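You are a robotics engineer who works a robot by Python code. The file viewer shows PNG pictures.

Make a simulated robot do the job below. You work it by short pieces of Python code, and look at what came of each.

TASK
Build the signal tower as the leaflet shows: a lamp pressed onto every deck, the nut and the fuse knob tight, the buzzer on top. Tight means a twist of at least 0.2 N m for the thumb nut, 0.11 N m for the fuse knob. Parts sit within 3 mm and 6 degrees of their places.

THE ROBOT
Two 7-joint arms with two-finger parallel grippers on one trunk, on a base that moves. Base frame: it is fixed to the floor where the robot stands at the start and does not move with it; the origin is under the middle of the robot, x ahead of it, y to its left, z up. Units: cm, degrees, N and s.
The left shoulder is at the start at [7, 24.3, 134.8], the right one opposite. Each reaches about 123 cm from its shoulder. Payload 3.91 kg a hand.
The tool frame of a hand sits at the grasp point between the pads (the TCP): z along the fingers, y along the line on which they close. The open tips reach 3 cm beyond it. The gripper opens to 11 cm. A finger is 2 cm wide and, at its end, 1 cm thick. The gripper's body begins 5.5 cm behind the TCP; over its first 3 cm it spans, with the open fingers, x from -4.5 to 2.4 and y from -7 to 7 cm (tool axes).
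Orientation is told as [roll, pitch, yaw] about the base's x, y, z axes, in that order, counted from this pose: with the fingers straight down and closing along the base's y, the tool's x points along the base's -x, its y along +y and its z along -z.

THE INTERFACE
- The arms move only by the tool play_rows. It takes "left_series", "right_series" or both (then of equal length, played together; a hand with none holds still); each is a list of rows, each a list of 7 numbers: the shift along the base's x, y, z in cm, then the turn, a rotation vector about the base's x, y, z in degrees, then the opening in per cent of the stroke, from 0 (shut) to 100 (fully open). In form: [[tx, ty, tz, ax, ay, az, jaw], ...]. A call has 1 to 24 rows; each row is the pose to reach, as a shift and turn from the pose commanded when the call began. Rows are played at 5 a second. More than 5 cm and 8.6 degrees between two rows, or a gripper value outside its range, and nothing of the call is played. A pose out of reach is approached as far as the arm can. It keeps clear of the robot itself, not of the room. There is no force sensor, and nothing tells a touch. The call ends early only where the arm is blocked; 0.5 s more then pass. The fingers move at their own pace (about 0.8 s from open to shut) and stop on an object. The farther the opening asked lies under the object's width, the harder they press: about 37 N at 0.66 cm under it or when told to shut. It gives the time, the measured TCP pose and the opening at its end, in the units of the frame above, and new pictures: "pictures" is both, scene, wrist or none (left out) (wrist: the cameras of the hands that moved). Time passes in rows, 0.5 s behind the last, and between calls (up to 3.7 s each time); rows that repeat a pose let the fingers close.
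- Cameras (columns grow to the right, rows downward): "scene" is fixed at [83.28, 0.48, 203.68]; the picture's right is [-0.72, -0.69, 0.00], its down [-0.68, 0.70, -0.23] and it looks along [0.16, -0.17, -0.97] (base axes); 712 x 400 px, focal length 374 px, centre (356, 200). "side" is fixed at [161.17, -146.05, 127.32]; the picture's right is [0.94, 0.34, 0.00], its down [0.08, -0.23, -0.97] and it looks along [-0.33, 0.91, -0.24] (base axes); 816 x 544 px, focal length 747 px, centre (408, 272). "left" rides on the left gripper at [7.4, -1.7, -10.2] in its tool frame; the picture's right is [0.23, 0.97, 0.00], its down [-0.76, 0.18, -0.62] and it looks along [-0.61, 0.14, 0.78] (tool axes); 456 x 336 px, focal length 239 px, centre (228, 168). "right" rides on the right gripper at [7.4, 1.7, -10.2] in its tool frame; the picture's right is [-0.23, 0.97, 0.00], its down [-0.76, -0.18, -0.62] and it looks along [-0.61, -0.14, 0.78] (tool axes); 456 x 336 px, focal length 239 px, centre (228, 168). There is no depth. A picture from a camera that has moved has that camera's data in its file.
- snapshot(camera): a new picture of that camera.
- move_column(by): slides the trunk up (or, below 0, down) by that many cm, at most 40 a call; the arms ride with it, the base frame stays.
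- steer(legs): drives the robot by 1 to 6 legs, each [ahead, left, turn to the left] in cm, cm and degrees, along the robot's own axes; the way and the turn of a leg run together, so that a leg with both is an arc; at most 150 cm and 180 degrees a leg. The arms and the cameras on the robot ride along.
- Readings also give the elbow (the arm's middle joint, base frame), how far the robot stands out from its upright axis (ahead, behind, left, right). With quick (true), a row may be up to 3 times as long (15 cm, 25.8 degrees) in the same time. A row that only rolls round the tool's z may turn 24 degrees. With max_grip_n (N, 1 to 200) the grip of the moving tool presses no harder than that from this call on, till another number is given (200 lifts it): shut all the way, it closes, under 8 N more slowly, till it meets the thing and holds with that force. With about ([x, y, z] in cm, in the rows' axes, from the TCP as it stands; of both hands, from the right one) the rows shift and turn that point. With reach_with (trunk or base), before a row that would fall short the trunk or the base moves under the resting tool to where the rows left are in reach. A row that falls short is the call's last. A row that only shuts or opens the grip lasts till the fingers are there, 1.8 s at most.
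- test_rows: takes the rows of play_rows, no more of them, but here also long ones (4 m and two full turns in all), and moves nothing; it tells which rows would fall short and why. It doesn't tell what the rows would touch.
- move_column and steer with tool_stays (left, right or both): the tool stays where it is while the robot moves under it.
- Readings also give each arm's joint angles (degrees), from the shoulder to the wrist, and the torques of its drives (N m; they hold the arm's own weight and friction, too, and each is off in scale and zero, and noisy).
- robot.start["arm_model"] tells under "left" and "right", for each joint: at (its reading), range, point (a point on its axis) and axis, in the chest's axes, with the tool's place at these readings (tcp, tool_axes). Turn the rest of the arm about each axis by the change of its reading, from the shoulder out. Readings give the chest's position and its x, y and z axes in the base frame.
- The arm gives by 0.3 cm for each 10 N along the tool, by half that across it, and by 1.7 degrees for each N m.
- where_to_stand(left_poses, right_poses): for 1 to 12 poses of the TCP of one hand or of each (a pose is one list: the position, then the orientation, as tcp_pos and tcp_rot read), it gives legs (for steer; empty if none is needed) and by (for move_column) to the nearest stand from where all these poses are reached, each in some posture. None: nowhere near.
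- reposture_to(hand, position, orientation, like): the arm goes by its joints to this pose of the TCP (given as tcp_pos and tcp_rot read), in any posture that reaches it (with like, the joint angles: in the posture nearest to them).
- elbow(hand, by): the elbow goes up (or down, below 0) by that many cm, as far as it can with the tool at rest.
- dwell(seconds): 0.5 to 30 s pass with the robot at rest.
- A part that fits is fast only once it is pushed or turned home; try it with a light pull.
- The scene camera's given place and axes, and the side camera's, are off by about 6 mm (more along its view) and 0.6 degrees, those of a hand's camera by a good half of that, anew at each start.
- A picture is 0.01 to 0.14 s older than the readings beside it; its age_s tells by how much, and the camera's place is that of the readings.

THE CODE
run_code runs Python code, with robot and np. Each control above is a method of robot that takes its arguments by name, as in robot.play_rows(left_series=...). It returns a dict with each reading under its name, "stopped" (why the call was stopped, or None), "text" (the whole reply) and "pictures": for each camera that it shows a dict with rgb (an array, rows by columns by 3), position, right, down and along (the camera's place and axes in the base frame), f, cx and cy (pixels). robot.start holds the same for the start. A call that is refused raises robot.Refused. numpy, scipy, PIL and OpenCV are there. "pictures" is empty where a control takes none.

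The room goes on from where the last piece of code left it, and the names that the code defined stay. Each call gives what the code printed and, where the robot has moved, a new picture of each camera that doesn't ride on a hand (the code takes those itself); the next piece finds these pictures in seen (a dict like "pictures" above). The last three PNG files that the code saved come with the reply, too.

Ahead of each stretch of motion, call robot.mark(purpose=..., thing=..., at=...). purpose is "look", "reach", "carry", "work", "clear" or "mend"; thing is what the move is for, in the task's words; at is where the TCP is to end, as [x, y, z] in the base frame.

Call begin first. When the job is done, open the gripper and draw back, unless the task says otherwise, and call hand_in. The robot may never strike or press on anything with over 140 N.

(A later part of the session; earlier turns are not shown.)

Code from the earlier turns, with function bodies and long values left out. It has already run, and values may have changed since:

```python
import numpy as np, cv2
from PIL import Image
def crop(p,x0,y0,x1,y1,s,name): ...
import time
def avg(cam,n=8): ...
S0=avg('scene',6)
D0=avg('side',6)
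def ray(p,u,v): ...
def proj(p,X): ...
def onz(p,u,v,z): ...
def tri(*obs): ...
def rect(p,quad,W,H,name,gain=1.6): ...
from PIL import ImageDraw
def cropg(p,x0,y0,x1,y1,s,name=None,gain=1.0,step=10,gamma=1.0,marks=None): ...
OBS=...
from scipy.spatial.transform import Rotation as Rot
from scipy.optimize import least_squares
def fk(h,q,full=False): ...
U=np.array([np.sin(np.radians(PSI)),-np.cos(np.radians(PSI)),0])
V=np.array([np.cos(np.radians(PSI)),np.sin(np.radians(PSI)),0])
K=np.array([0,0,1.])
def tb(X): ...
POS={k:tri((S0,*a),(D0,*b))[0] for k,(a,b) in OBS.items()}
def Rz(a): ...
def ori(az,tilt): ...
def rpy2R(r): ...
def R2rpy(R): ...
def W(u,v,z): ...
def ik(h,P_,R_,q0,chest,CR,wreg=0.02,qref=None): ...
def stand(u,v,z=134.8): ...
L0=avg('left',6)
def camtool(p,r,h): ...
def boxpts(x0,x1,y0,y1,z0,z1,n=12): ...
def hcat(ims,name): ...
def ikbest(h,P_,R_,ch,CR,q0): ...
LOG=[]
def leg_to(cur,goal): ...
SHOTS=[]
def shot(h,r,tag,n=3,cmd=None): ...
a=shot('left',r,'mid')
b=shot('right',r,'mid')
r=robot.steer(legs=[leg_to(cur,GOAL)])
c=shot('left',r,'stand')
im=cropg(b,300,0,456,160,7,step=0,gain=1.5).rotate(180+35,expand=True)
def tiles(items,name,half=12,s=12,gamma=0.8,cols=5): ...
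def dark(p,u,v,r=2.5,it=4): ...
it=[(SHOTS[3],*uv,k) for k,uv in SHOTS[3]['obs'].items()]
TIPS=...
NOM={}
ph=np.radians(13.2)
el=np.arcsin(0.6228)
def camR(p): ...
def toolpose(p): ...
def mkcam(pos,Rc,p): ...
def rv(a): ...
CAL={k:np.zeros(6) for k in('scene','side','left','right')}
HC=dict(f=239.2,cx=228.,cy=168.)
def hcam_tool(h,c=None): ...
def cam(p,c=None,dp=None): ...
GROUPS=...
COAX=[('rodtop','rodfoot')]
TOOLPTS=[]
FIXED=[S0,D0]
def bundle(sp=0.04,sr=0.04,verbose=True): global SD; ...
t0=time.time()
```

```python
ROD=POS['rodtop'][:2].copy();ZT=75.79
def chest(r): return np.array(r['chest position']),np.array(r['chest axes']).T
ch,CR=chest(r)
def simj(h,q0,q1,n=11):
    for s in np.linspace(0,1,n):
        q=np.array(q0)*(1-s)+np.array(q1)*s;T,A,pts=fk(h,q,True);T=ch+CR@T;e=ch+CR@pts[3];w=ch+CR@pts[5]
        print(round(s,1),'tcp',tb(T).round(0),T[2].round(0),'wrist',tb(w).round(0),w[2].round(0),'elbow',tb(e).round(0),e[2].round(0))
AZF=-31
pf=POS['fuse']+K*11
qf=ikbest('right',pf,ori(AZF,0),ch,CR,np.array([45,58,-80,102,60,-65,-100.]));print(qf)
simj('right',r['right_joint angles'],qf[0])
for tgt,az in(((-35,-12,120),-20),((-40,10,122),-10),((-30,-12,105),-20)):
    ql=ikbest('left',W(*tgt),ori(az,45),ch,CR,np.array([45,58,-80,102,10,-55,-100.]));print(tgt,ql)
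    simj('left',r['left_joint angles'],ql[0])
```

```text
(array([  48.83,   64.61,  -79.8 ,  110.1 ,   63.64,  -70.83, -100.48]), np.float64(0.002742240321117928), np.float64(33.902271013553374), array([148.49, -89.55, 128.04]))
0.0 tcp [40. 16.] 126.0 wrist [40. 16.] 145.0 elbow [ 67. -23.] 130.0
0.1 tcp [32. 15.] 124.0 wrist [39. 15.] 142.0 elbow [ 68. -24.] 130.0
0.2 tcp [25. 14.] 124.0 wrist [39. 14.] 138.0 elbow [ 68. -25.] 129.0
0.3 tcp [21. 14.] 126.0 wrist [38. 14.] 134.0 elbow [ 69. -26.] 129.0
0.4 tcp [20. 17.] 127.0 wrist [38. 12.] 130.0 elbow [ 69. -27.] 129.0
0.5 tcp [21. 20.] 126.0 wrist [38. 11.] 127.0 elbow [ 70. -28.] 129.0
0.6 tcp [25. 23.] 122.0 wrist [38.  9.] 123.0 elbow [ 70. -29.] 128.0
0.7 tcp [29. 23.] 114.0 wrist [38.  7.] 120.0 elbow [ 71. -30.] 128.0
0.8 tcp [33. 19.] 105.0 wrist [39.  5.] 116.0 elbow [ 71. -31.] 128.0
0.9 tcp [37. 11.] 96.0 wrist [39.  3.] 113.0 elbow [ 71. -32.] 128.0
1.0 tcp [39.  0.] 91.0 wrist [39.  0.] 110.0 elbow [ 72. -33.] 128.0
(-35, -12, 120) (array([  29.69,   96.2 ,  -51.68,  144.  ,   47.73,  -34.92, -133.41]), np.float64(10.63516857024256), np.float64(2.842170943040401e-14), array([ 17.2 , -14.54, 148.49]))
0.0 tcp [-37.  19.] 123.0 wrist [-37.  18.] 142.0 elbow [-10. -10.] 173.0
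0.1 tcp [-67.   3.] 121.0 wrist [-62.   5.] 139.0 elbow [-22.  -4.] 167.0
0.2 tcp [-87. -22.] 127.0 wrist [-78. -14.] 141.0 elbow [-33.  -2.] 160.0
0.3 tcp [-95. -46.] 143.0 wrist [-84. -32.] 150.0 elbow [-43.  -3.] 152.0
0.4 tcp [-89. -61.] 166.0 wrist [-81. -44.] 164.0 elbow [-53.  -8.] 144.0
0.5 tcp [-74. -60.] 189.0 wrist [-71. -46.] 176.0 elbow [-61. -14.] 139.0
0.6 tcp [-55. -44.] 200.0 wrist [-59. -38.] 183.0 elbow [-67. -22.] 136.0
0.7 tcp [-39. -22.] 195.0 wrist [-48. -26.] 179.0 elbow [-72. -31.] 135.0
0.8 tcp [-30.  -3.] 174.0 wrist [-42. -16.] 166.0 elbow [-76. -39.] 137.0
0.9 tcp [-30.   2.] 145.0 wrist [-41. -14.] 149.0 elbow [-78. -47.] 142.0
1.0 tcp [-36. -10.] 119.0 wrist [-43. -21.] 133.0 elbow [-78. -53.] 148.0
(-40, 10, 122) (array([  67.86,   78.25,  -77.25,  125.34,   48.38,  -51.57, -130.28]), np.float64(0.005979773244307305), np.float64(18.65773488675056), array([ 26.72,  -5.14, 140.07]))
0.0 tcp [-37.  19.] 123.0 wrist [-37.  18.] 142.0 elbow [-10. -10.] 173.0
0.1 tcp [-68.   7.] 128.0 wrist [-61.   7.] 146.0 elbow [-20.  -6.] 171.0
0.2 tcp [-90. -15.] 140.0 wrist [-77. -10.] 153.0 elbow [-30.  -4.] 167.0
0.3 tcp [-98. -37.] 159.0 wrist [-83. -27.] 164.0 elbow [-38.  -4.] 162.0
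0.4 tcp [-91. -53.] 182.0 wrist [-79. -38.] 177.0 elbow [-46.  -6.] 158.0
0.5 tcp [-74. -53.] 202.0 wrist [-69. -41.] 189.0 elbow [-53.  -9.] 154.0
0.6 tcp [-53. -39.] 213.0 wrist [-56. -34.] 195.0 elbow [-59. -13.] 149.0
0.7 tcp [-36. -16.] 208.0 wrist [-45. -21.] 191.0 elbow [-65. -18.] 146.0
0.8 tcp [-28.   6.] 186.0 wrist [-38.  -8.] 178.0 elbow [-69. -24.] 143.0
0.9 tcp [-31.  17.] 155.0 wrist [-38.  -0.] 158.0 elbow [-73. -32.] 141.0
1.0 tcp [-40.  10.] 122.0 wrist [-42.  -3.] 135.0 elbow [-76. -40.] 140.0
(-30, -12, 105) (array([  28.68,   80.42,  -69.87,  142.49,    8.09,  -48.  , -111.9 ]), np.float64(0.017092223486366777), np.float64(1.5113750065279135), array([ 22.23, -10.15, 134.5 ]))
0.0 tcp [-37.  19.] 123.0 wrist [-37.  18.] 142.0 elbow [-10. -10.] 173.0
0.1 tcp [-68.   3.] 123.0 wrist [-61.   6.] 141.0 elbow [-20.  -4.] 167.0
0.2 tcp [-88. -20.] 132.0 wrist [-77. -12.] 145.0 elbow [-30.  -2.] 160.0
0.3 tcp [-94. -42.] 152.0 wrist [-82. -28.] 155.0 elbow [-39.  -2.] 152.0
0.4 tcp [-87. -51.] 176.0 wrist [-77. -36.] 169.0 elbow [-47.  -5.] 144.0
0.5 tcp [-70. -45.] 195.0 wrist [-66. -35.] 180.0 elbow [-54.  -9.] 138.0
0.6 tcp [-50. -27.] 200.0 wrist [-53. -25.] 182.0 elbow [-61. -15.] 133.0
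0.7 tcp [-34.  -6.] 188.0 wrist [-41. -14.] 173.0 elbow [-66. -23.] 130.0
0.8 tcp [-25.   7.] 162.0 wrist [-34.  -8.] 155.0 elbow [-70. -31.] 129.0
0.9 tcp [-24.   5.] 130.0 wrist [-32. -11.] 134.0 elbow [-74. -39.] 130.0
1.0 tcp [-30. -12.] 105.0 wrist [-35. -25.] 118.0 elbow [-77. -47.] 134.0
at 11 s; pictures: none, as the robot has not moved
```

```python
for n,uv in dict(w1=(343,507),w2=(95,242)).items(): print(n,tb(onz(cam(D0),*uv,0)))
CMD={};JAW={'left':100.,'right':100.}
def L(x): return [float(v) for v in x]
def repost(h,P_,R_,like):
    r=robot.reposture_to(hand=h,position=L(P_),orientation=L(R2rpy(R_)),like=L(like));LOG.append(r);CMD[h]=(np.array(P_,float),R_.copy());return r
def rep(r,h,p=None):
    t,Rt=CMD[h];e=np.array(r[h+'_tcp_pos'])-t;er=np.degrees(Rot.from_matrix(rpy2R(r[h+'_tcp_rot'])@Rt.T).as_rotvec())
    s=f"{h} t={r['time_s']} stop={r['stopped']} cmd uv={tb(t)} z={t[2]:.2f} read-cmd={e} rot={er} w={r[h+'_width']} q={np.array(r[h+'_joint angles']).round(0)} tau={r[h+'_joint torques']} elbow={tb(r[h+'_elbow']).round(0)},{r[h+'_elbow'][2]:.0f} chest z={r['chest position'][2]}"
    if p is not None:
        tt,RR=toolpose(p);s+=f"\n   campose-cmd={tt-t} (uv {np.array([(tt-t)@U,(tt-t)@V])}) rot={np.degrees(Rot.from_matrix(RR@Rt.T).as_rotvec())}"
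    print(s)
robot.mark(purpose='reach',thing='fuse',at=L(POS['fuse']+K*2))
r=repost('right',POS['fuse']+K*9,ori(AZF,0),qf[0])
p=shot('right',r,'fuse hover',cmd=CMD['right']);rep(r,'right',p)
def vis(p,names=None):
    k=cam(p);o=[]
    for n,X in POS.items():
        if (names is None or n in names) and (X-k['position'])@k['along']>1:
            uv=proj(k,X)
            if 0<uv[0]<2*p['cx'] and 0<uv[1]<2*p['cy']:o.append((n,uv))
    return o
cropg(p,0,0,456,260,3.3,'a.png',step=20,marks=[uv for n,uv in vis(p)]);print(vis(p))
```

```text
w1 [-68.28  23.03]
w2 [-540.44   37.51]
right t=17.1 stop=None cmd uv=[39.2   0.35] z=89.10 read-cmd=[ 0.13  0.04 -0.04] rot=[-0.13  0.06  0.3 ] w=11.01 q=[  47.   64.  -78.  110.   62.  -71. -100.] tau=[31.38, 24.11, 14.37, 8.04, 0.2, 0.11, 0.05] elbow=[ 72. -34.],127 chest z=144.67
   campose-cmd=[ 0.09 -0.06  0.05] (uv [0.11 0.01]) rot=[-0.08  0.03  0.36]
[('fuse', array([230.74, 100.96])), ('red', array([287.11, 176.1 ])), ('green', array([200.9 , 229.41])), ('knob', array([171.21, 262.81])), ('holder', array([ 73.26, 245.53])), ('rodfoot', array([ 43.17, 277.93])), ('white', array([ 16.74, 297.02])), ('deckL1', array([ 39.29, 315.54])), ('lampL1', array([ 48.89, 333.5 ])), ('deckL2', array([ 22.57, 335.81])), ('plateFR', array([128.62, 237.03])), ('plateBR', array([ 51.26, 198.93])), ('plateFL', array([ 80.9 , 274.73]))]
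at 17 s; pictures: scene, side, a.png
```

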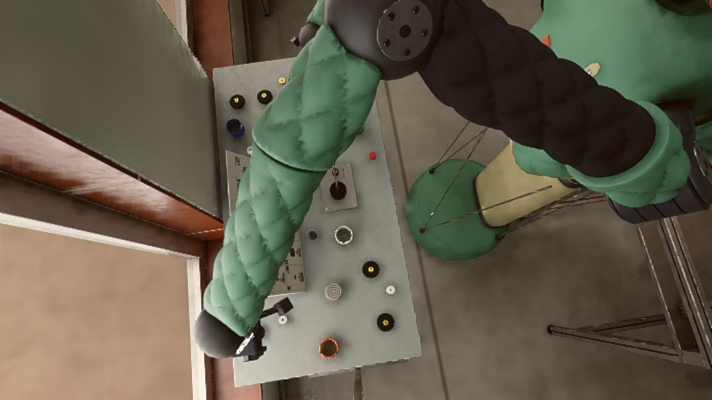

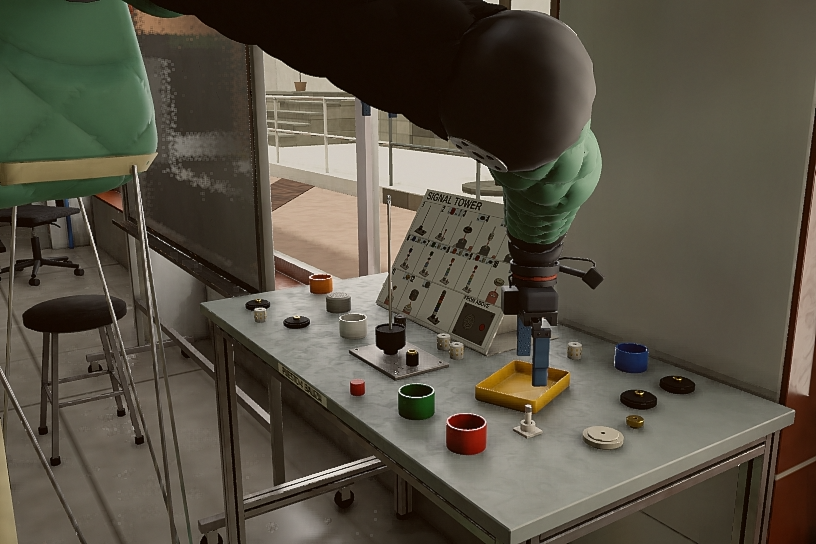

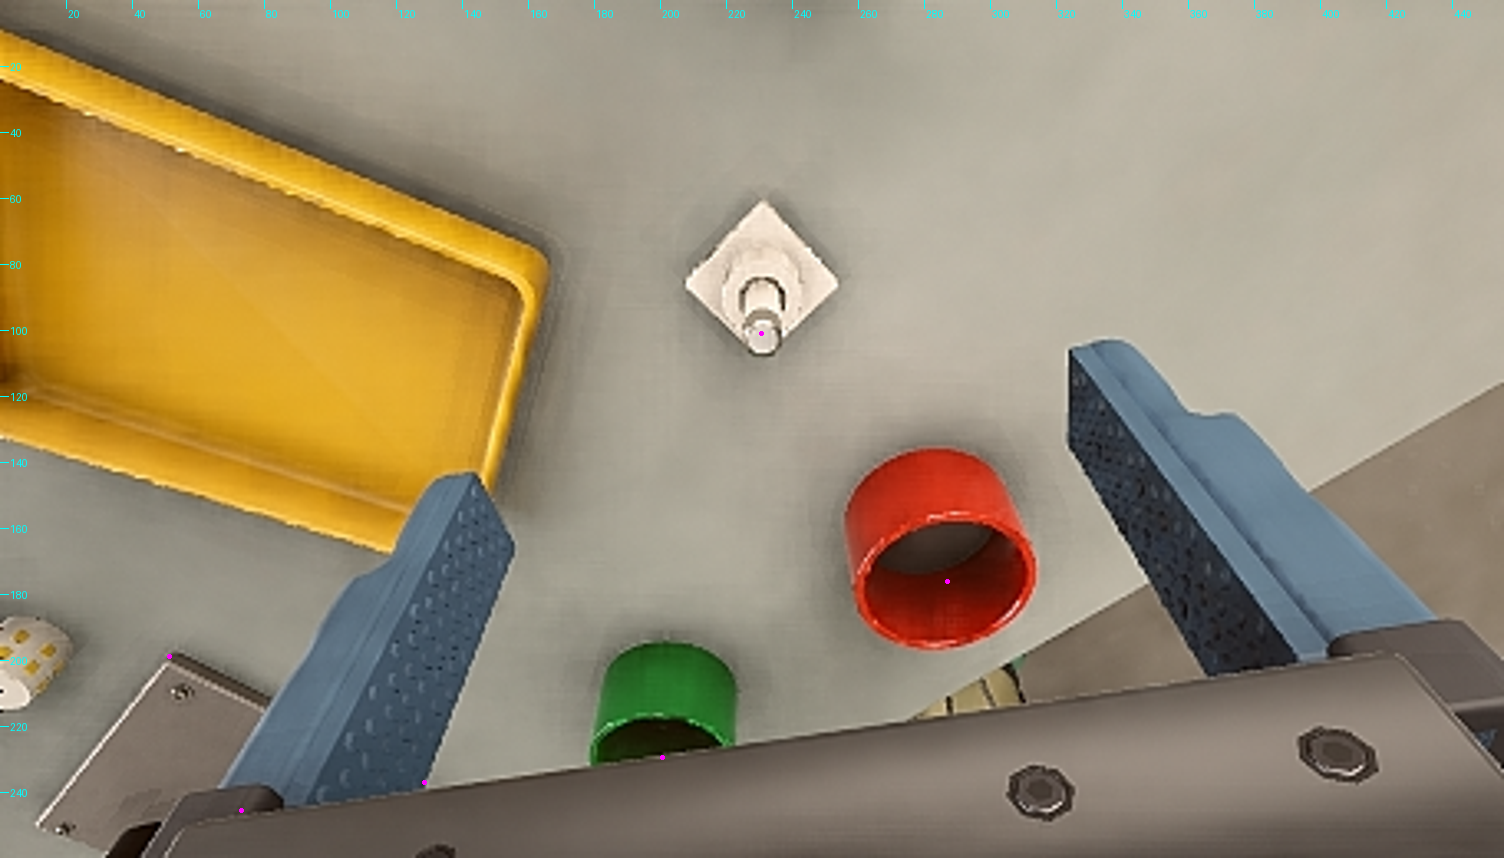

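```python
from scipy.ndimage import map_coordinates, gaussian_filter
def circ(c,r,n=72,ax=None):
    a=np.linspace(0,2*np.pi,n,endpoint=False);e1,e2=U,V
    if ax is not None: e1=np.cross(V,ax);e1/=np.linalg.norm(e1);e2=np.cross(ax,e1)
    return np.array(c,float)+r*(np.cos(a)[:,None]*e1+np.sin(a)[:,None]*e2)
def rings(k,xy,L_,n=48): return [proj(k,circ([xy[0],xy[1],z],r_,n)) for r_,z in L_]
def ov(p,X,L_,half=30,s=None,gamma=0.8,n=40,k=None,gain=1):
    k=k or cam(p);uv=proj(k,X);s=s or 500/(2*half);x0=int(uv[0])-half;y0=int(uv[1])-half
    return cropg(p,x0,y0,x0+2*half,y0+2*half,s,gamma=gamma,gain=gain,step=10 if half>12 else 5,marks=rings(k,X,L_,n))
F=POS['fuse'];Hd=POS['holder'];Kn=POS['knob']
hcat([ov(p,F-K*1.5,[(0.5,F[2]),(0.5,F[2]-.9),(1.0,77.4),(0.6,77.4)],26,n=20),ov(D0,F-K*2,[(0.5,F[2]),(0.5,F[2]-.9),(1.0,77.4),(1.0,76.1)],22,n=16),ov(p,POS['red']-K*1.5,[(2.8,79.55),(2.5,79.55),(2.8,ZT)],36)],'a.png')
hcat([ov(D0,Hd-K*1.3,[(0.8,Hd[2]),(0.55,Hd[2]),(1.15,Hd[2]-.6),(1.15,76.43)],14,n=16,gamma=.6),ov(D0,Kn-K,[(1.25,Kn[2]),(1.25,ZT)],14,n=16),ov(D0,POS['rodfoot']-K*2,[(2.8,81.6),(2.5,81.6),(2.8,78.3)],22,n=24,gamma=.6)],'b.png')
Dk=POS['deckR1'];Cp=POS['cap'];Nt=POS['nut']
hcat([ov(D0,Dk-K,[(0.7,Dk[2]),(2.5,ZT+1.2),(2.8,ZT+.9),(2.8,ZT+.3)],22,n=24,gamma=.45),ov(D0,Cp-K*.7,[(2.2,Cp[2]),(2.8,Cp[2]-.3),(2.8,ZT+.3)],24,n=24,gamma=1),ov(D0,Nt-K*.7,[(1.3,Nt[2]),(1.3,Nt[2]-.8),(0.7,ZT)],14,n=16,gamma=.8)],'c.png')
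```

```text
at 17 s; pictures: a.png, b.png, c.png
```

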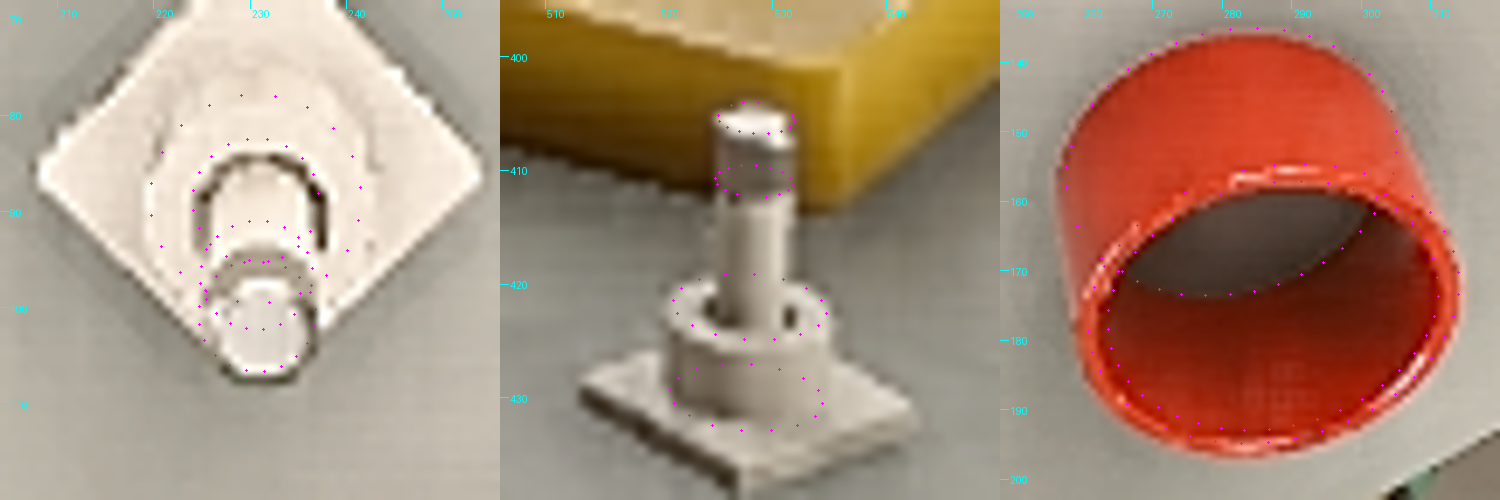

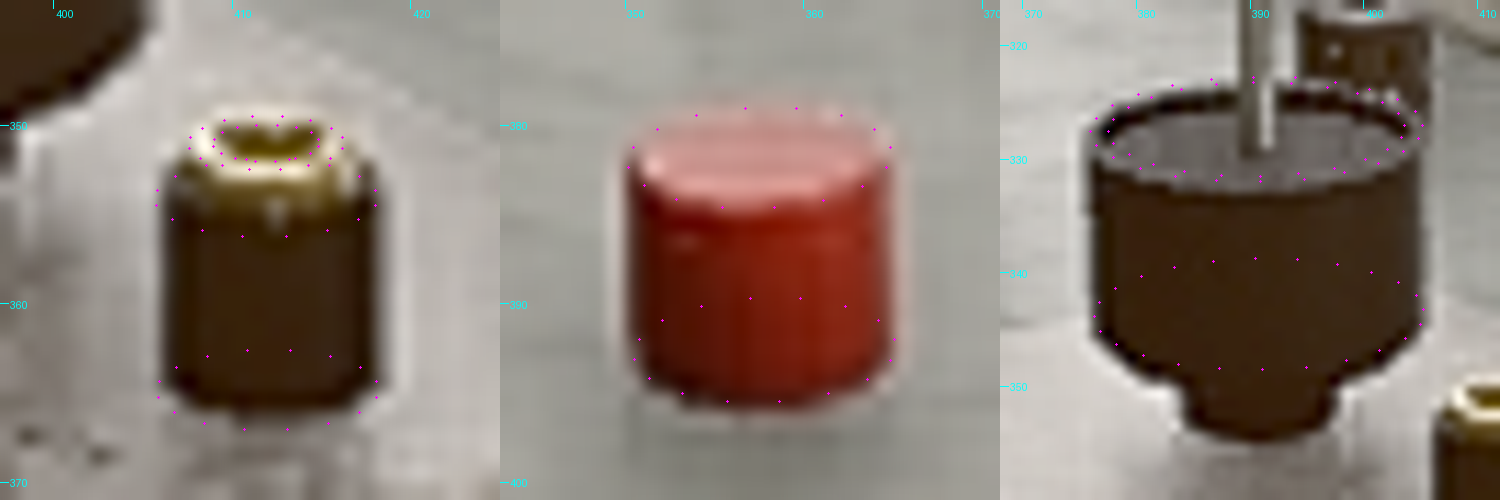

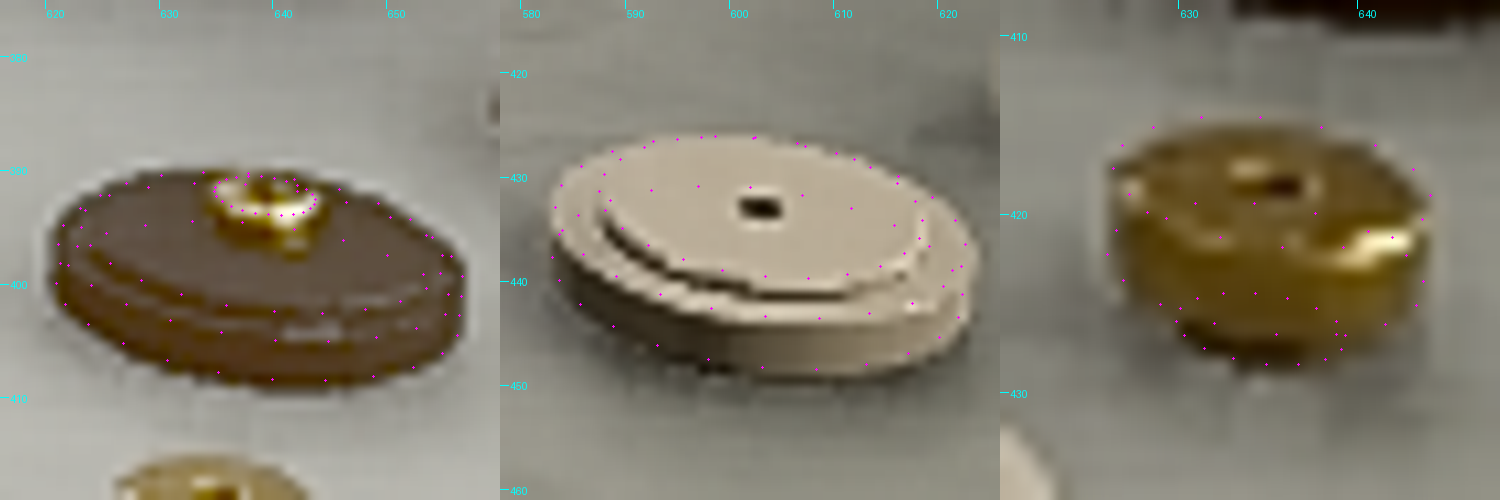

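```python
from scipy.spatial.transform import Slerp
def plan(h,wps,acc=1.5,start=None):
    """wps: dicts p,R,w(cm opening),v(cm/row),b(blend radius at this point),wr(deg/row); returns list of (p,R,jaw)"""
    p0,R0_,j0=start or (*CMD[h],JAW[h]);Ps=[p0];Rs=[R0_];Js=[j0];out=[]
    for w in wps:
        Ps.append(np.array(w.get('p',Ps[-1]),float));Rs.append(w.get('R',Rs[-1]));Js.append(w['w']/11*100 if 'w' in w else Js[-1])
    n=len(wps);N=80;dp=[];dR=[];dj=[];dv=[];dw=[]
    ln=[np.linalg.norm(Ps[i+1]-Ps[i]) for i in range(n)]
    bl=[0]+[min(wps[i].get('b',0),ln[i]*.5,ln[i+1]*.5) for i in range(n-1)]+[0]
    for i in range(n):
        rvv=Rot.from_matrix(Rs[i+1]@Rs[i].T).as_rotvec() if 'turn' not in wps[i] else np.radians(wps[i]['turn'])*K
        for s in np.linspace(0,1,N+1)[(1 if i else 0):]:
            q=Ps[i]+(Ps[i+1]-Ps[i])*s;d=s*ln[i]
            for c,dd in((i,d),(i+1,d-ln[i])):
                if bl[c]>0 and abs(dd)<bl[c]:
                    A=Ps[c]+(Ps[c-1]-Ps[c])/ln[c-1]*bl[c];B=Ps[c]+(Ps[c+1]-Ps[c])/ln[c]*bl[c];t=(dd/bl[c]+1)/2
                    q=(1-t)**2*A+2*t*(1-t)*Ps[c]+t*t*B
            dp.append(q);dR.append(Rot.from_rotvec(rvv*s).as_matrix()@Rs[i]);dj.append(Js[i]+(Js[i+1]-Js[i])*s);dv.append(wps[i].get('v',4.6));dw.append(wps[i].get('wr',8.0))
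    dp=np.array(dp);RR=Rot.from_matrix(np.array(dR));dl=np.linalg.norm(np.diff(dp,axis=0),axis=1);da=np.degrees((RR[1:]*RR[:-1].inv()).magnitude())
    dv=np.array(dv)[1:];dw=np.array(dw)[1:];ds=np.maximum(np.maximum(dl,da*dv/dw),1e-6)
    vel=np.r_[0.3,np.minimum(dv[:-1],dv[1:]),0.15]
    for i in range(1,n):
        if bl[i]==0 and ln[i]>0 and ln[i-1]>0 and (Ps[i+1]-Ps[i])@(Ps[i]-Ps[i-1])/ln[i]/ln[i-1]<0.95: vel[i*N]=0.4
    for i in range(1,len(vel)): vel[i]=min(vel[i],np.sqrt(vel[i-1]**2+2*acc*ds[i-1]))
    for i in range(len(vel)-2,-1,-1): vel[i]=min(vel[i],np.sqrt(vel[i+1]**2+2*acc*ds[i]))
    T=np.r_[0,np.cumsum(ds/((vel[1:]+vel[:-1])/2))];m=max(1,int(np.ceil(T[-1]-1e-6)));ts=np.arange(1,m+1)*T[-1]/m;ts[-1]=T[-1]
    Rr=Slerp(T,RR)(ts).as_matrix()
    return [(np.array([np.interp(t,T,dp[:,a]) for a in range(3)]),Rr[i],float(np.interp(t,T,dj))) for i,t in enumerate(ts)]
def torows(h,seq):
    t,Rt=CMD[h];return [L(np.r_[q-t,np.degrees(Rot.from_matrix(R_@Rt.T).as_rotvec()),np.clip(j,0,100)]) for q,R_,j in seq]
def hold(seq,n=1,w=None):
    q,R_,j=seq[-1];return seq+[(q,R_,j if w is None else w/11*100)]*n
def here(h): return [(*CMD[h],JAW[h])]
def play(left=None,right=None,test=False,**kw):
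    S={h:s for h,s in(('left',left),('right',right)) if s};n=max(len(s) for s in S.values())
    S={h:s+[s[-1]]*(n-len(s)) for h,s in S.items()}
    if test: 
        r=robot.test_rows(**{h+'_series':torows(h,s[:24]) for h,s in S.items()});print(n,'rows;',r['text']);return r
    nch=(n+23)//24;sz=(n+nch-1)//nch
    for i in range(0,n,sz):
        r=robot.play_rows(**{h+'_series':torows(h,s[i:i+sz]) for h,s in S.items()},**kw);LOG.append(r)
        if r['stopped']: print('STOPPED',r['text']);return r
        for h,s in S.items(): q,R_,j=s[i:i+sz][-1];CMD[h]=(q.copy(),R_.copy());JAW[h]=j
    return r
p['obs']=dict(fuse=(231.0,101.6),plateBR=(51.6,197.6,0.6),red=(287.3,176.3,0.6))
bundle(verbose=False);F=POS['fuse'];print(F,tb(F),CAL['right'],POS['tabFL'][2])
seq=plan('right',[dict(p=F+K*4.5,w=3.0,v=2.5),dict(p=F+K*2.05,v=1.2)])
seq=hold(hold(seq,1),1,w=0)
r=play(right=seq,max_grip_n=15);print(len(seq))
p=shot('right',r,'fuse grip',cmd=CMD['right']);rep(r,'right',p);Dn=avg('side',3)
hcat([ov(p,F-K*1.5,[(0.5,F[2]),(0.5,F[2]-.9),(1.05,77.4)],40,n=20,s=9),ov(Dn,F-K*1,[(0.5,F[2]),(0.5,F[2]-.9),(1.0,77.4)],30,n=16,s=12)],'a.png')
```

```text
[142.72 -43.2   80.1 ] [39.19  0.31] [-0.2  -0.44  0.1   0.   -0.28 -0.24] 75.76424451292064
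8
right t=22.8 stop=None cmd uv=[39.19  0.31] z=82.15 read-cmd=[0.08 0.17 0.1 ] rot=[ 0.06  0.13 -0.2 ] w=0.9 q=[  43.   61.  -80.  104.   59.  -66. -101.] tau=[31.83, 24.74, 13.71, 7.93, 0.38, 0.04, 0.06] elbow=[ 70. -33.],124 chest z=144.67
   campose-cmd=[ 0.13 -0.03  0.05] (uv [0.12 0.05]) rot=[-0.07  0.15 -0.07]
at 23 s; pictures: scene, side, a.png
```

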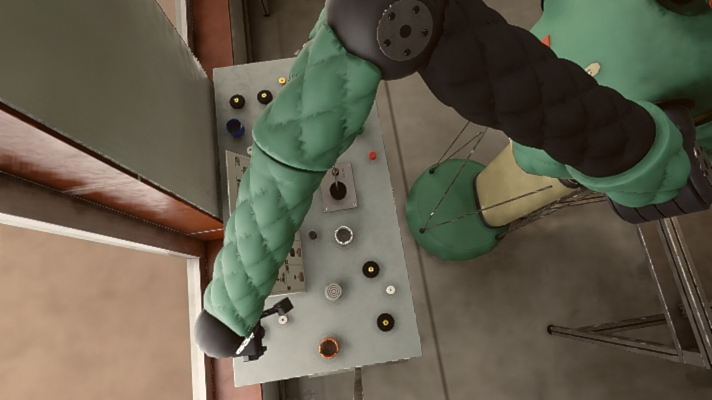

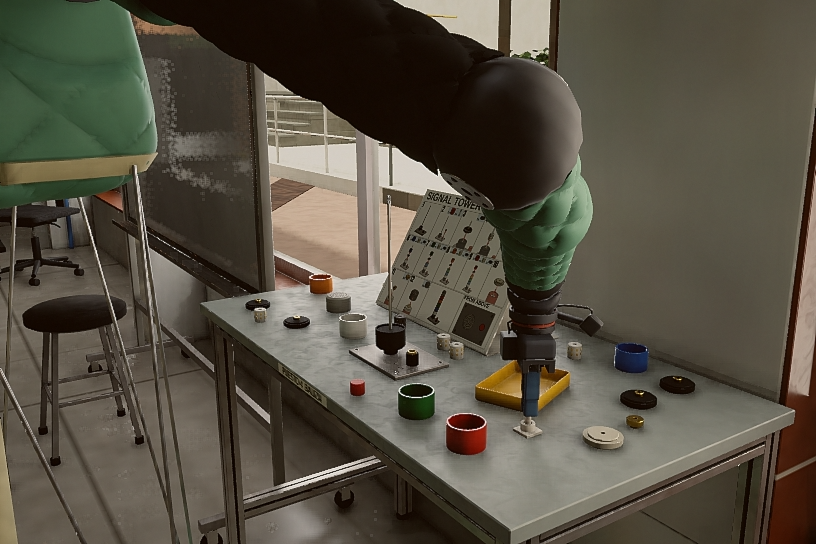

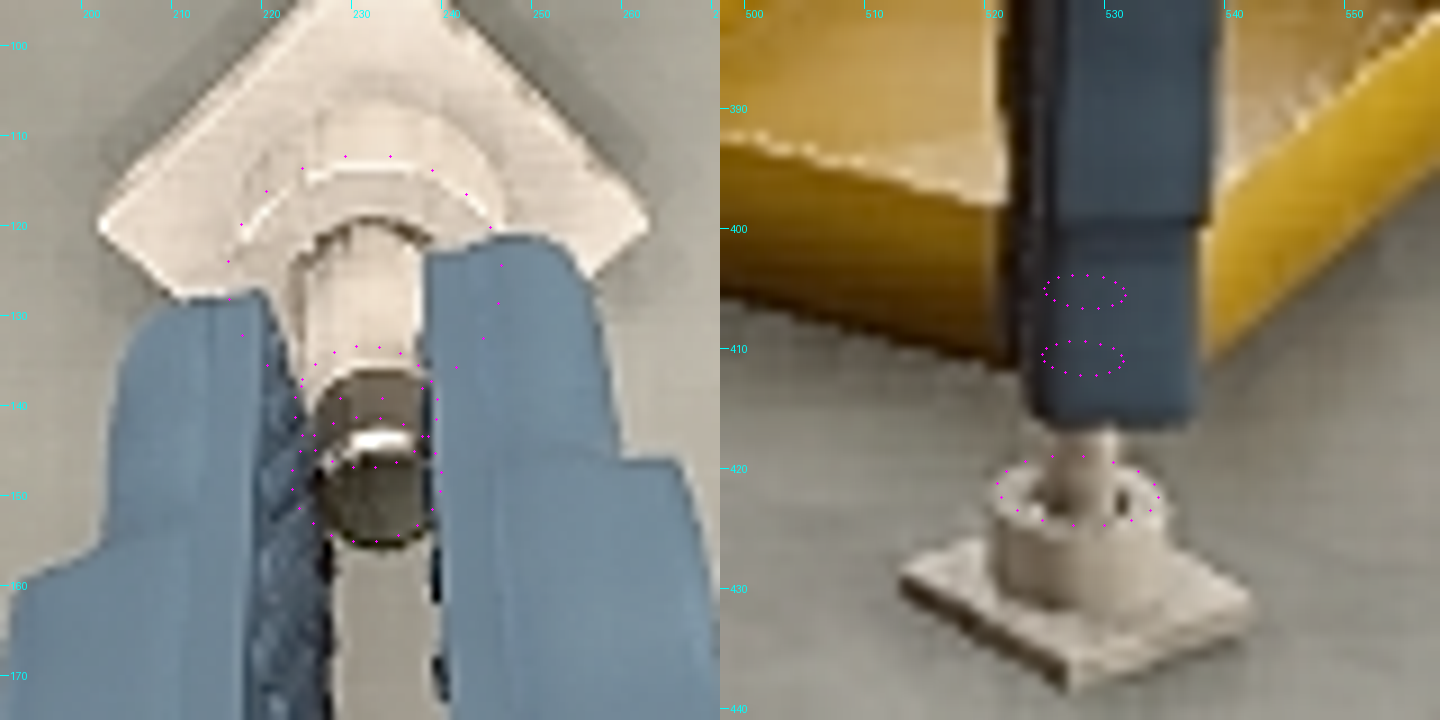

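```python
Hd=POS['holder'];t0_=CMD['right'][0]
robot.mark(purpose='carry',thing='fuse',at=L(Hd+K*3.2))
seq=plan('right',[dict(p=t0_+K*2.2,v=1.2),dict(p=np.r_[t0_[:2],89.0],b=4,v=3),dict(p=Hd+K*8.8)])
r=play(right=seq);print(len(seq))
p=shot('right',r,'fuse over holder',cmd=CMD['right']);rep(r,'right',p);Dn=avg('side',3)
cropg(p,0,0,456,260,3.3,'a.png',step=20,marks=[uv for n,uv in vis(p)]);print(vis(p))
t,Rt=toolpose(p)
hcat([ov(p,Hd+K*2,[(0.8,Hd[2]),(0.55,Hd[2]),(0.5,t[2]-5.85),(0.5,t[2]-2.1)],40,n=20,s=9),ov(Dn,Hd+K*2,[(0.8,Hd[2]),(0.5,t[2]-5.85)],30,n=16,s=12)],'b.png')
```

```text
13
right t=25.8 stop=None cmd uv=[ 7.64 -0.1 ] z=87.92 read-cmd=[ 0.08 -0.03  0.08] rot=[ 0.09  0.04 -0.2 ] w=0.9 q=[ 48.  36. -82. 109.  52. -84. -77.] tau=[39.1, 9.86, 13.01, 10.38, 0.38, 0.24, -0.08] elbow=[ 54. -19.],115 chest z=144.75
   campose-cmd=[ 0.17 -0.06  0.24] (uv [0.17 0.06]) rot=[-0.03  0.13 -0.06]
[('knob', array([352.88, 159.19])), ('lampM2', array([75.04, 45.51])), ('holder', array([230.81, 101.82])), ('rodfoot', array([168.72, 167.49])), ('dead', array([ 14.05, 164.24])), ('white', array([ 96.13, 226.13])), ('deckL1', array([107.52, 269.34])), ('lampL1', array([112.83, 298.3 ])), ('deckL2', array([ 74.48, 303.79])), ('buzzer', array([  3.26, 259.2 ])), ('plateFR', array([299.68, 107.37])), ('plateFL', array([187.85, 195.26])), ('tabFL', array([ 97.48, 322.4 ]))]
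at 26 s; pictures: scene, side, a.png, b.png
```

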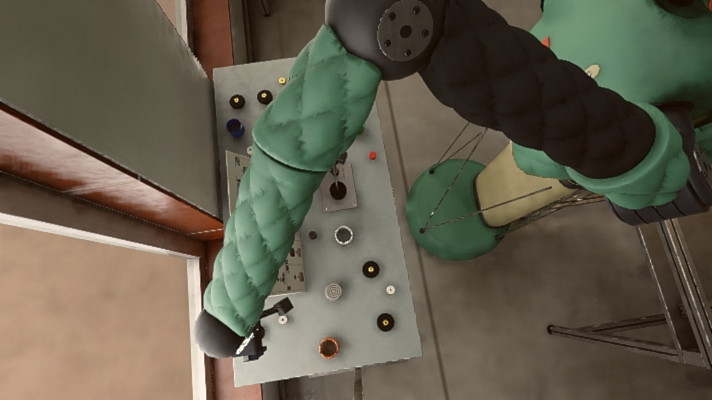

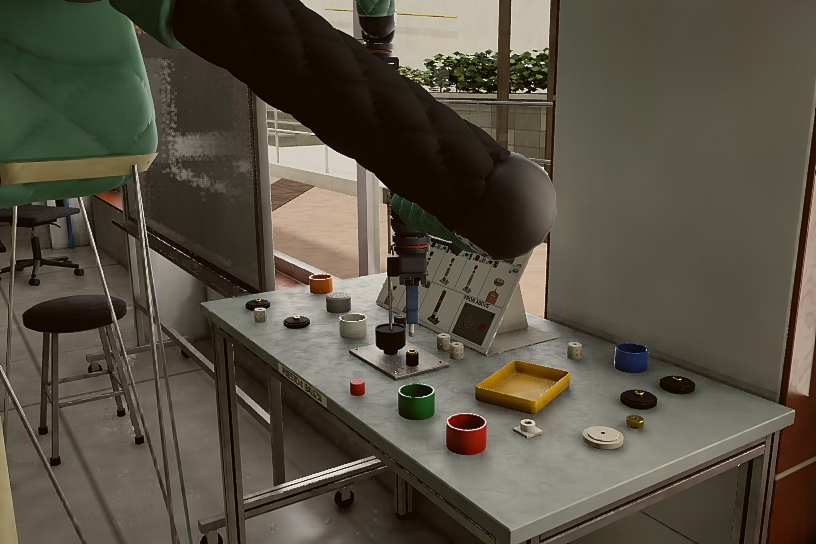

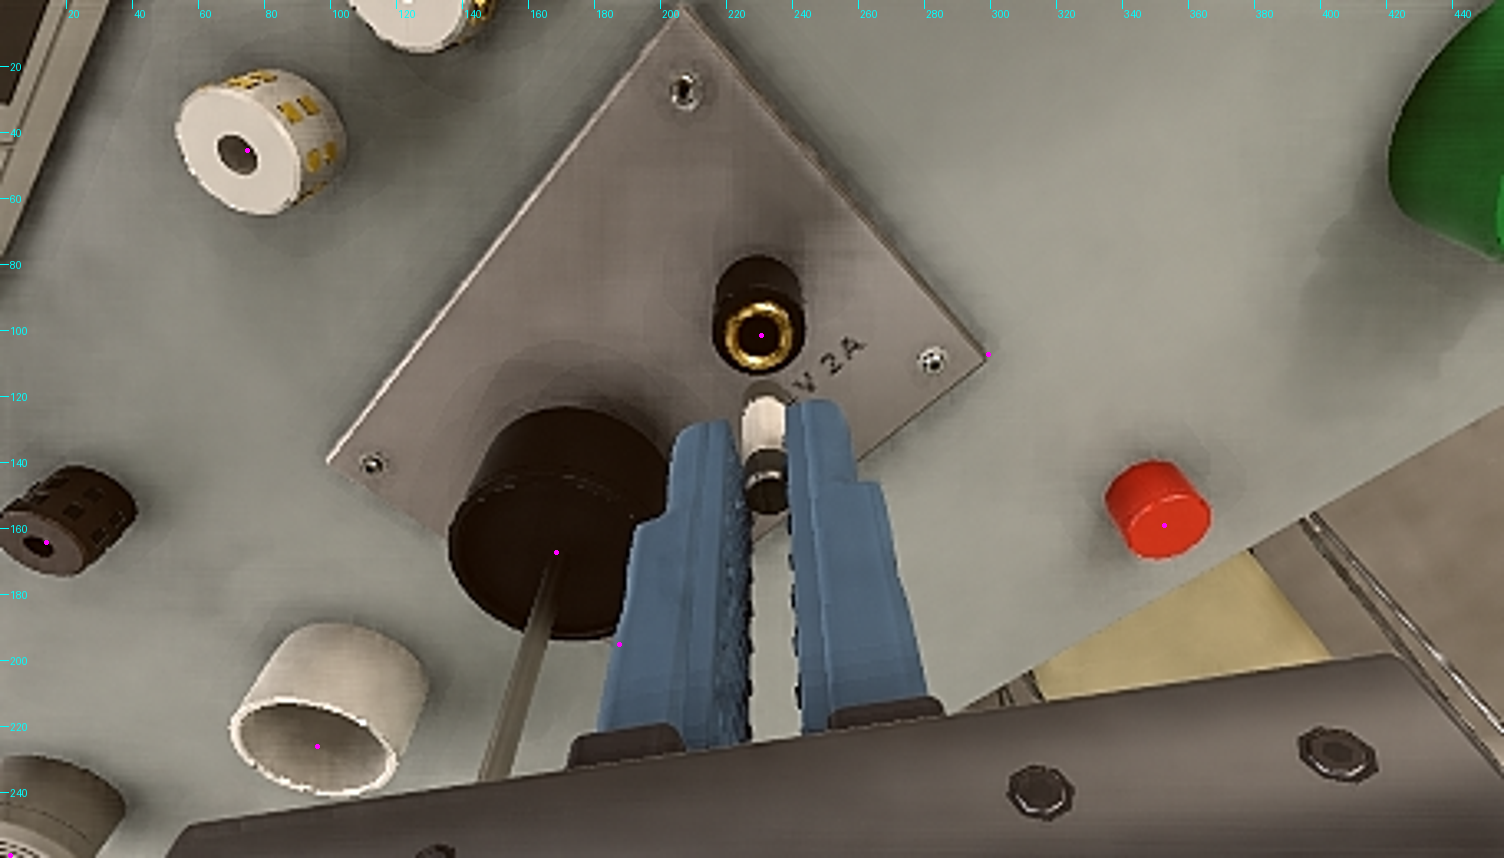

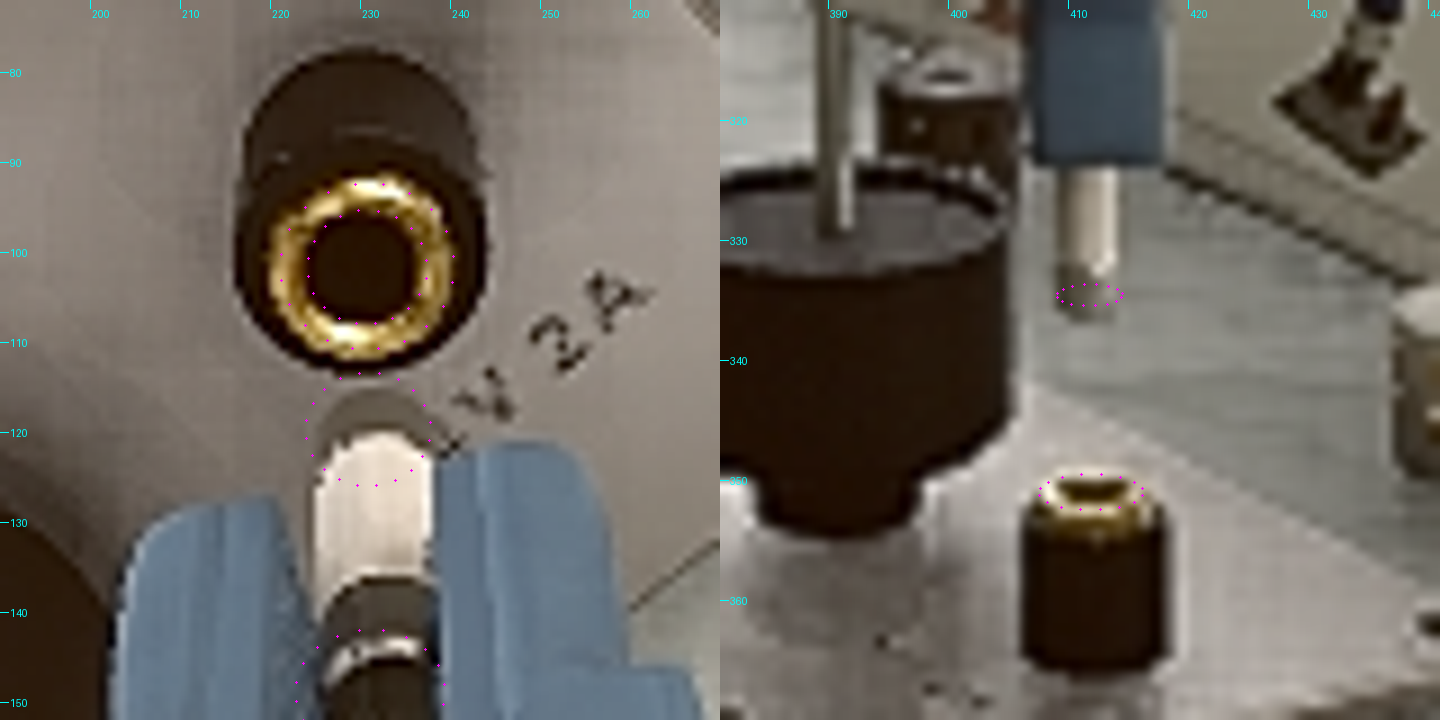

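```python
def edgefit(p,k,c,r,sign,arc=None,srch=2.5,fitr=True,ax=None,n=72,chan=None,sm=0.5,it=3,axis2=None):
    """fit centre (in the circle's plane) and radius of a circle to image edges. sign=+1: brighter outside, -1: brighter inside, 0 any"""
    g=p['rgb'].astype(float);g=g.mean(2) if chan is None else g@np.array(chan,float);g=gaussian_filter(g,sm);c=np.array(c,float)
    e1,e2=U,V
    if ax is not None: e1=np.cross(V,ax);e1/=np.linalg.norm(e1);e2=np.cross(ax,e1)
    for i in range(it):
        X=circ(c,r,n,ax);uv=proj(k,X);tg=np.roll(uv,-1,0)-np.roll(uv,1,0);nr=np.stack([tg[:,1],-tg[:,0]],1);nr/=np.linalg.norm(nr,axis=1)[:,None]
        c0=proj(k,c);nr*=np.sign(((uv-c0)*nr).sum(1))[:,None]
        ang=np.degrees(np.arctan2(-(uv-c0)[:,1],(uv-c0)[:,0]))%360
        ok=np.ones(n,bool) if arc is None else np.any([((ang-a0)%360)<=((a1-a0)%360) for a0,a1 in arc],0)
        s=np.arange(-srch,srch+.01,.1);Q=uv[:,None]+nr[:,None]*s[None,:,None]
        smp=lambda Q:map_coordinates(g,[Q[...,1]-.5,Q[...,0]-.5],order=3,mode='nearest')
        G=smp(Q+nr[:,None]*.5)-smp(Q-nr[:,None]*.5);G=np.abs(G) if sign==0 else G*sign
        j=G.argmax(1);st=G.max(1);ok&=(j>0)&(j<len(s)-1)&(st>0.25*np.median(st[ok]))&(st>1.5);E=uv+nr*s[j][:,None]
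        def f(x):
            u2=proj(k,circ(c+x[0]*e1+x[1]*e2,r+(x[2] if fitr else 0),n,ax));return np.r_[((u2-E)*nr).sum(1)[ok],x*0.01]
        so=least_squares(f,np.zeros(3),loss='soft_l1',f_scale=0.3);c=c+so.x[0]*e1+so.x[1]*e2;r+=so.x[2] if fitr else 0
        srch=max(1.5,srch*.7)
    return dict(c=c,r=r,uv=tuple(proj(k,c).round(2)),rms=float(np.sqrt((so.fun[:-3]**2).mean())),n=int(ok.sum()),E=E[ok])
def ef(p,c,r,sign,**kw):
    o=edgefit(p,kw.pop('k',None) or cam(p),c,r,sign,**kw);print('  fit uv',np.array(o['uv']),'tb',tb(o['c']),'z',round(o['c'][2],2),'r %.3f rms %.2f n %d'%(o['r'],o['rms'],o['n']));return o
k=cam(p)
def at(p,u,v,z): return onz(cam(p),u,v,z)
o1=ef(p,at(p,230.1,101.7,Hd[2]),0.55,1);o2=ef(p,at(p,230.1,101.7,Hd[2]-.1),0.85,-1)
o3=ef(p,at(p,71.8,46.6,78.44),0.33,1);o4=ef(p,at(p,71.8,46.6,78.44),1.25,-1,arc=[(140,300)])
o5=ef(p,at(p,11.5,165.2,78.44),0.33,1);o6=ef(p,at(p,352.8,158,77.74),1.25,0,arc=[(200,360)],chan=[0,1,0]);o7=ef(p,at(p,95,226.3,79.53),2.8,-1,arc=[(150,330)],fitr=False)
for n,uv in dict(scBR=(207.3,27.4),scFR=(282.6,109.2),scBL=(113.2,140.8)).items(): POS[n]=at(p,*uv,76.5)
it=[]
for q in (p,SHOTS[6],SHOTS[3],SHOTS[1]):
    for n,uv in vis(q,['scBR','scFR','scBL']): 
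        if uv[1]<250: it.append((q,*uv,f"{q['id']} {n}"))
it+=[(p,352.8,158,'knob'),(p,299,109,'FR'),(p,207,1,'BR'),(p,99,139,'BL')]
tiles(it,'a.png')
```

```text
fit uv [229.96 101.63] tb [ 7.61 -0.04] z 79.12 r 0.582 rms 0.61 n 69
  fit uv [230.29 102.23] tb [ 7.56 -0.13] z 79.02 r 0.854 rms 0.39 n 69
  fit uv [72.04 47.01] tb [ 1.89 11.05] z 78.44 r 0.416 rms 0.10 n 72
  fit uv [72.34 47.29] tb [ 1.89 11.02] z 78.44 r 1.258 rms 0.30 n 30
  fit uv [ 11.74 165.66] tb [-13.85  10.57] z 78.44 r 0.415 rms 0.14 n 72
  fit uv [354.32 159.72] tb [ 12.14 -14.16] z 77.74 r 1.290 rms 0.16 n 31
  fit uv [ 94.24 227.68] tb [-15.75   0.  ] z 79.53 r 2.800 rms 0.45 n 36
at 26 s; pictures: a.png
```

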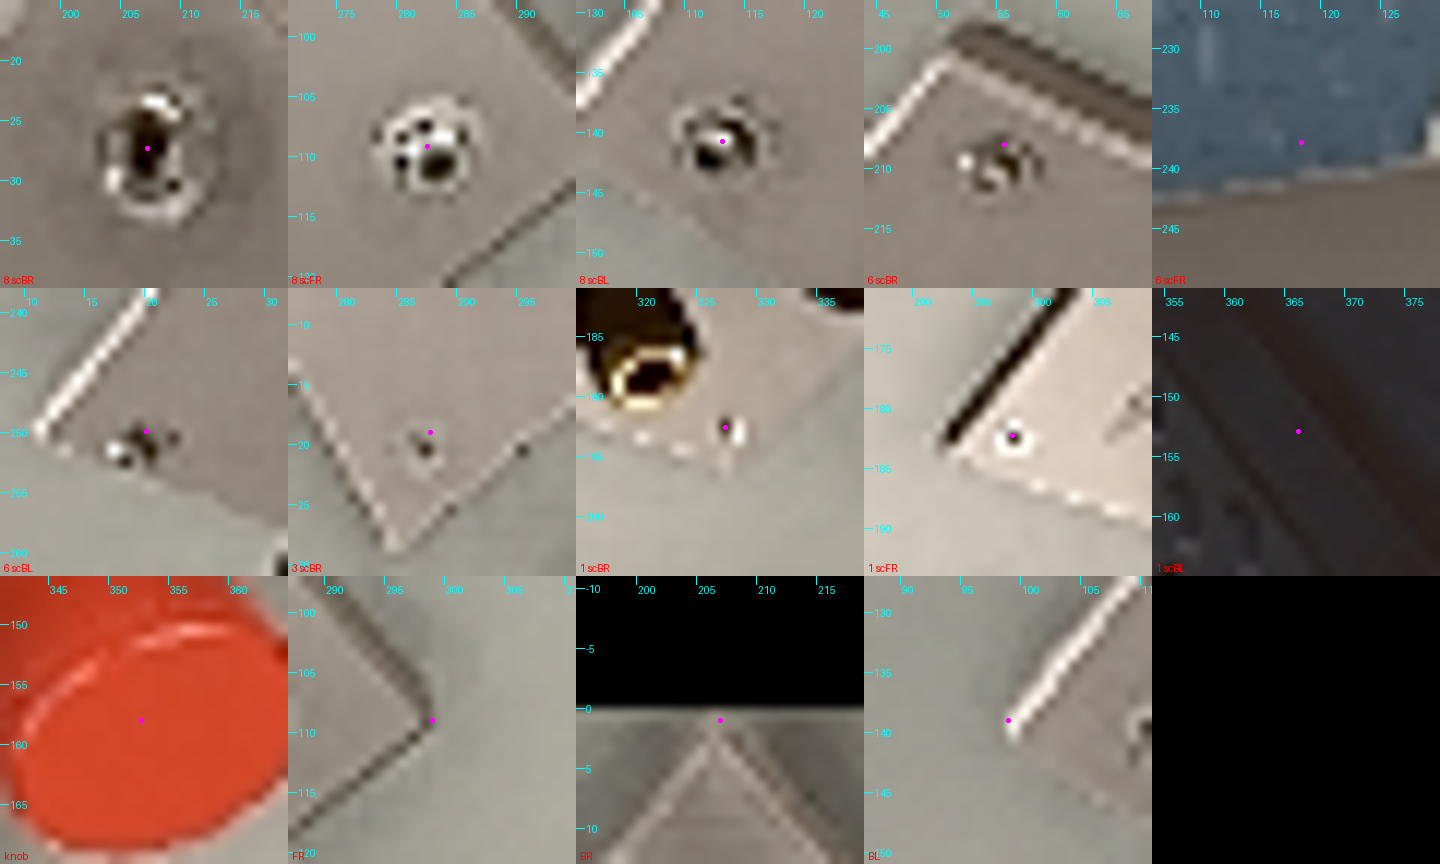

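```python
SHOTS[6]['obs'].update(plateBR=(50.8,200.2,0.6),scBR=(55.2,209.8,.5),scBL=(19.7,251.1,.6))
SHOTS[3]['obs'].update(scBR=(287.3,20.3,.5));SHOTS[1]['obs'].update(scBR=(327.8,192.9,.5),scFR=(298.4,183.4))
p['obs']=dict(holder=(230.05,101.7),lampM2=o3['uv'],dead=o5['uv'],knob=(*o6['uv'],.6),white=(*o7['uv'],.7),scBR=(207.6,27.9,.5),scFR=(282.3,109.1,.5),scBL=(112.8,141.0,.5),plateFR=(298.8,109.0,.6))
GROUPS.append(['scBR','scFR','scBL'])
TIPS+= [('right',1,-1,0.9,220.4,127.1),('right',1,1,0.9,238.2,123.0)]
print(bundle(0.03,0.03,False),bundle(0.15,0.1,True))
for n in('holder','rodtop','rodfoot','knob','tabFL','plateFR','scFR'):print(n,POS[n],tb(POS[n]),SD[n])
```

```text
fix  0.16 {} 
fix  0.11 {} 
0 start 0.07 {} [ 0.03  0.09 -0.01  0.01 -0.01  0.03]
1 start 0.22 {} [ 0.04 -0.09  0.01 -0.05 -0.03  0.01]
2 mid 0.04 {} [-0.   -0.06 -0.   -0.02  0.   -0.  ]
3 mid 0.11 {} [-0.12 -0.05  0.09 -0.    0.04 -0.02]
4 stand 0.09 {} [ 0.1   0.04  0.03  0.02 -0.04 -0.  ]
5 stand 0.08 {} [ 0.01  0.1   0.01  0.04  0.   -0.  ]
6 fuse hover 0.15 {} [-0.07  0.06 -0.   -0.01 -0.01 -0.03]
8 fuse over holder 0.23 {} [-0.06 -0.04 -0.1  -0.   -0.01 -0.02]
tips [[0.4, 0.1], [-0.3, 0.6], [0.2, -0.1], [-0.0, -1.7], [0.3, -0.7], [-0.2, 0.3], [-0.1, 0.0], [-0.0, 0.3], [0.3, -0.1], [-0.7, 0.5]] [0.98 3.   0.07]
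scene [ 0.14 -0.67  0.06  0.18 -0.07 -0.53] [0.29 0.34 0.21 0.14 0.13 0.1 ]
side [ 0.31  0.4  -0.42 -0.06 -0.25  0.31] [0.26 0.21 0.26 0.07 0.1  0.05]
left [-0.23 -0.12  0.09 -0.36 -0.26 -0.01] [0.05 0.06 0.08 0.19 0.16 0.12]
right [-0.24 -0.43 -0.01 -0.04 -0.15 -0.21] [0.03 0.04 0.08 0.13 0.11 0.09]
49.53613893558935 36.17885140313797
holder [117.44 -24.32  79.28] [ 7.65 -0.05] [0.09 0.08 0.14]
rodtop [111.36 -19.6  107.22] [-0.05  0.01] [0.09 0.12 0.13]
rodfoot [111.36 -19.6   81.43] [-0.05  0.01] [0.09 0.12 0.14]
knob [112.53 -38.1   77.96] [ 12.11 -13.98] [0.09 0.1  0.14]
tabFL [54.36 -0.63 75.96] [-56.86 -19.54] [0.15 0.16 0.14]
plateFR [116.63 -31.11  76.61] [11.12 -5.93] [0.09 0.09 0.13]
scFR [116.47 -29.5   76.9 ] [10.02 -4.75] [0.1  0.1  0.15]
at 26 s; pictures: none, as the robot has not moved
```

```python
ZT=75.96;Hd=POS['holder']
def camb(p): return cam(p,dp=p.get('dp'))
def poseb(p):
    t,Rt=p.get('pose') or toolpose(p);dp=p.get('dp',np.zeros(6));return t+dp[:3],rv(dp[3:])@Rt
k=camb(p);t,Rt=poseb(p);kd=cam(D0)
zb=Hd[2]+((351.0-335.6)*0.185/0.945)
X=onz(k,231.2,115.2,zb+0.08);fb=X-Rt[:,0]*0.49;print('bottom centre',tb(fb),zb,'tool',Rt.T@(np.r_[fb[:2],zb]-t),'holder',tb(Hd),'side px',proj(kd,fb),proj(kd,Hd))
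d=Hd-fb;print('offset tool xy',d@Rt[:,0],d@Rt[:,1])
d=np.r_[d[:2],0]*0.7
tgt=CMD['right'][0]+d-K*(zb-Hd[2]-0.45)
r=play(right=plan('right',[dict(p=tgt,v=1.2)]))
p=shot('right',r,'fuse near',cmd=CMD['right']);rep(r,'right',p);Dn=avg('side',3)
hcat([cropg(p,205,100,260,155,13,gamma=.8,step=5),cropg(Dn,397,332,427,362,24,gamma=.8,step=5)],'a.png')
```

```text
bottom centre [ 7.69 -0.28] 82.29440586093361 tool [-0.18 -0.    5.76] holder [ 7.65 -0.05] side px [411.19 335.54] [412.21 351.22]
offset tool xy 0.1827750510150394 -0.14887616017857477
right t=26.7 stop=None cmd uv=[7.62 0.06] z=85.36 read-cmd=[ 0.06 -0.07  0.03] rot=[ 0.06  0.13 -0.1 ] w=0.9 q=[ 47.  36. -82. 106.  51. -83. -78.] tau=[39.91, 9.76, 12.94, 11.41, 0.56, 0.12, 0.04] elbow=[ 53. -20.],114 chest z=144.75
   campose-cmd=[ 0.21 -0.05  0.01] (uv [0.2  0.09]) rot=[-0.05  0.25 -0.13]
at 27 s; pictures: scene, side, a.png
```

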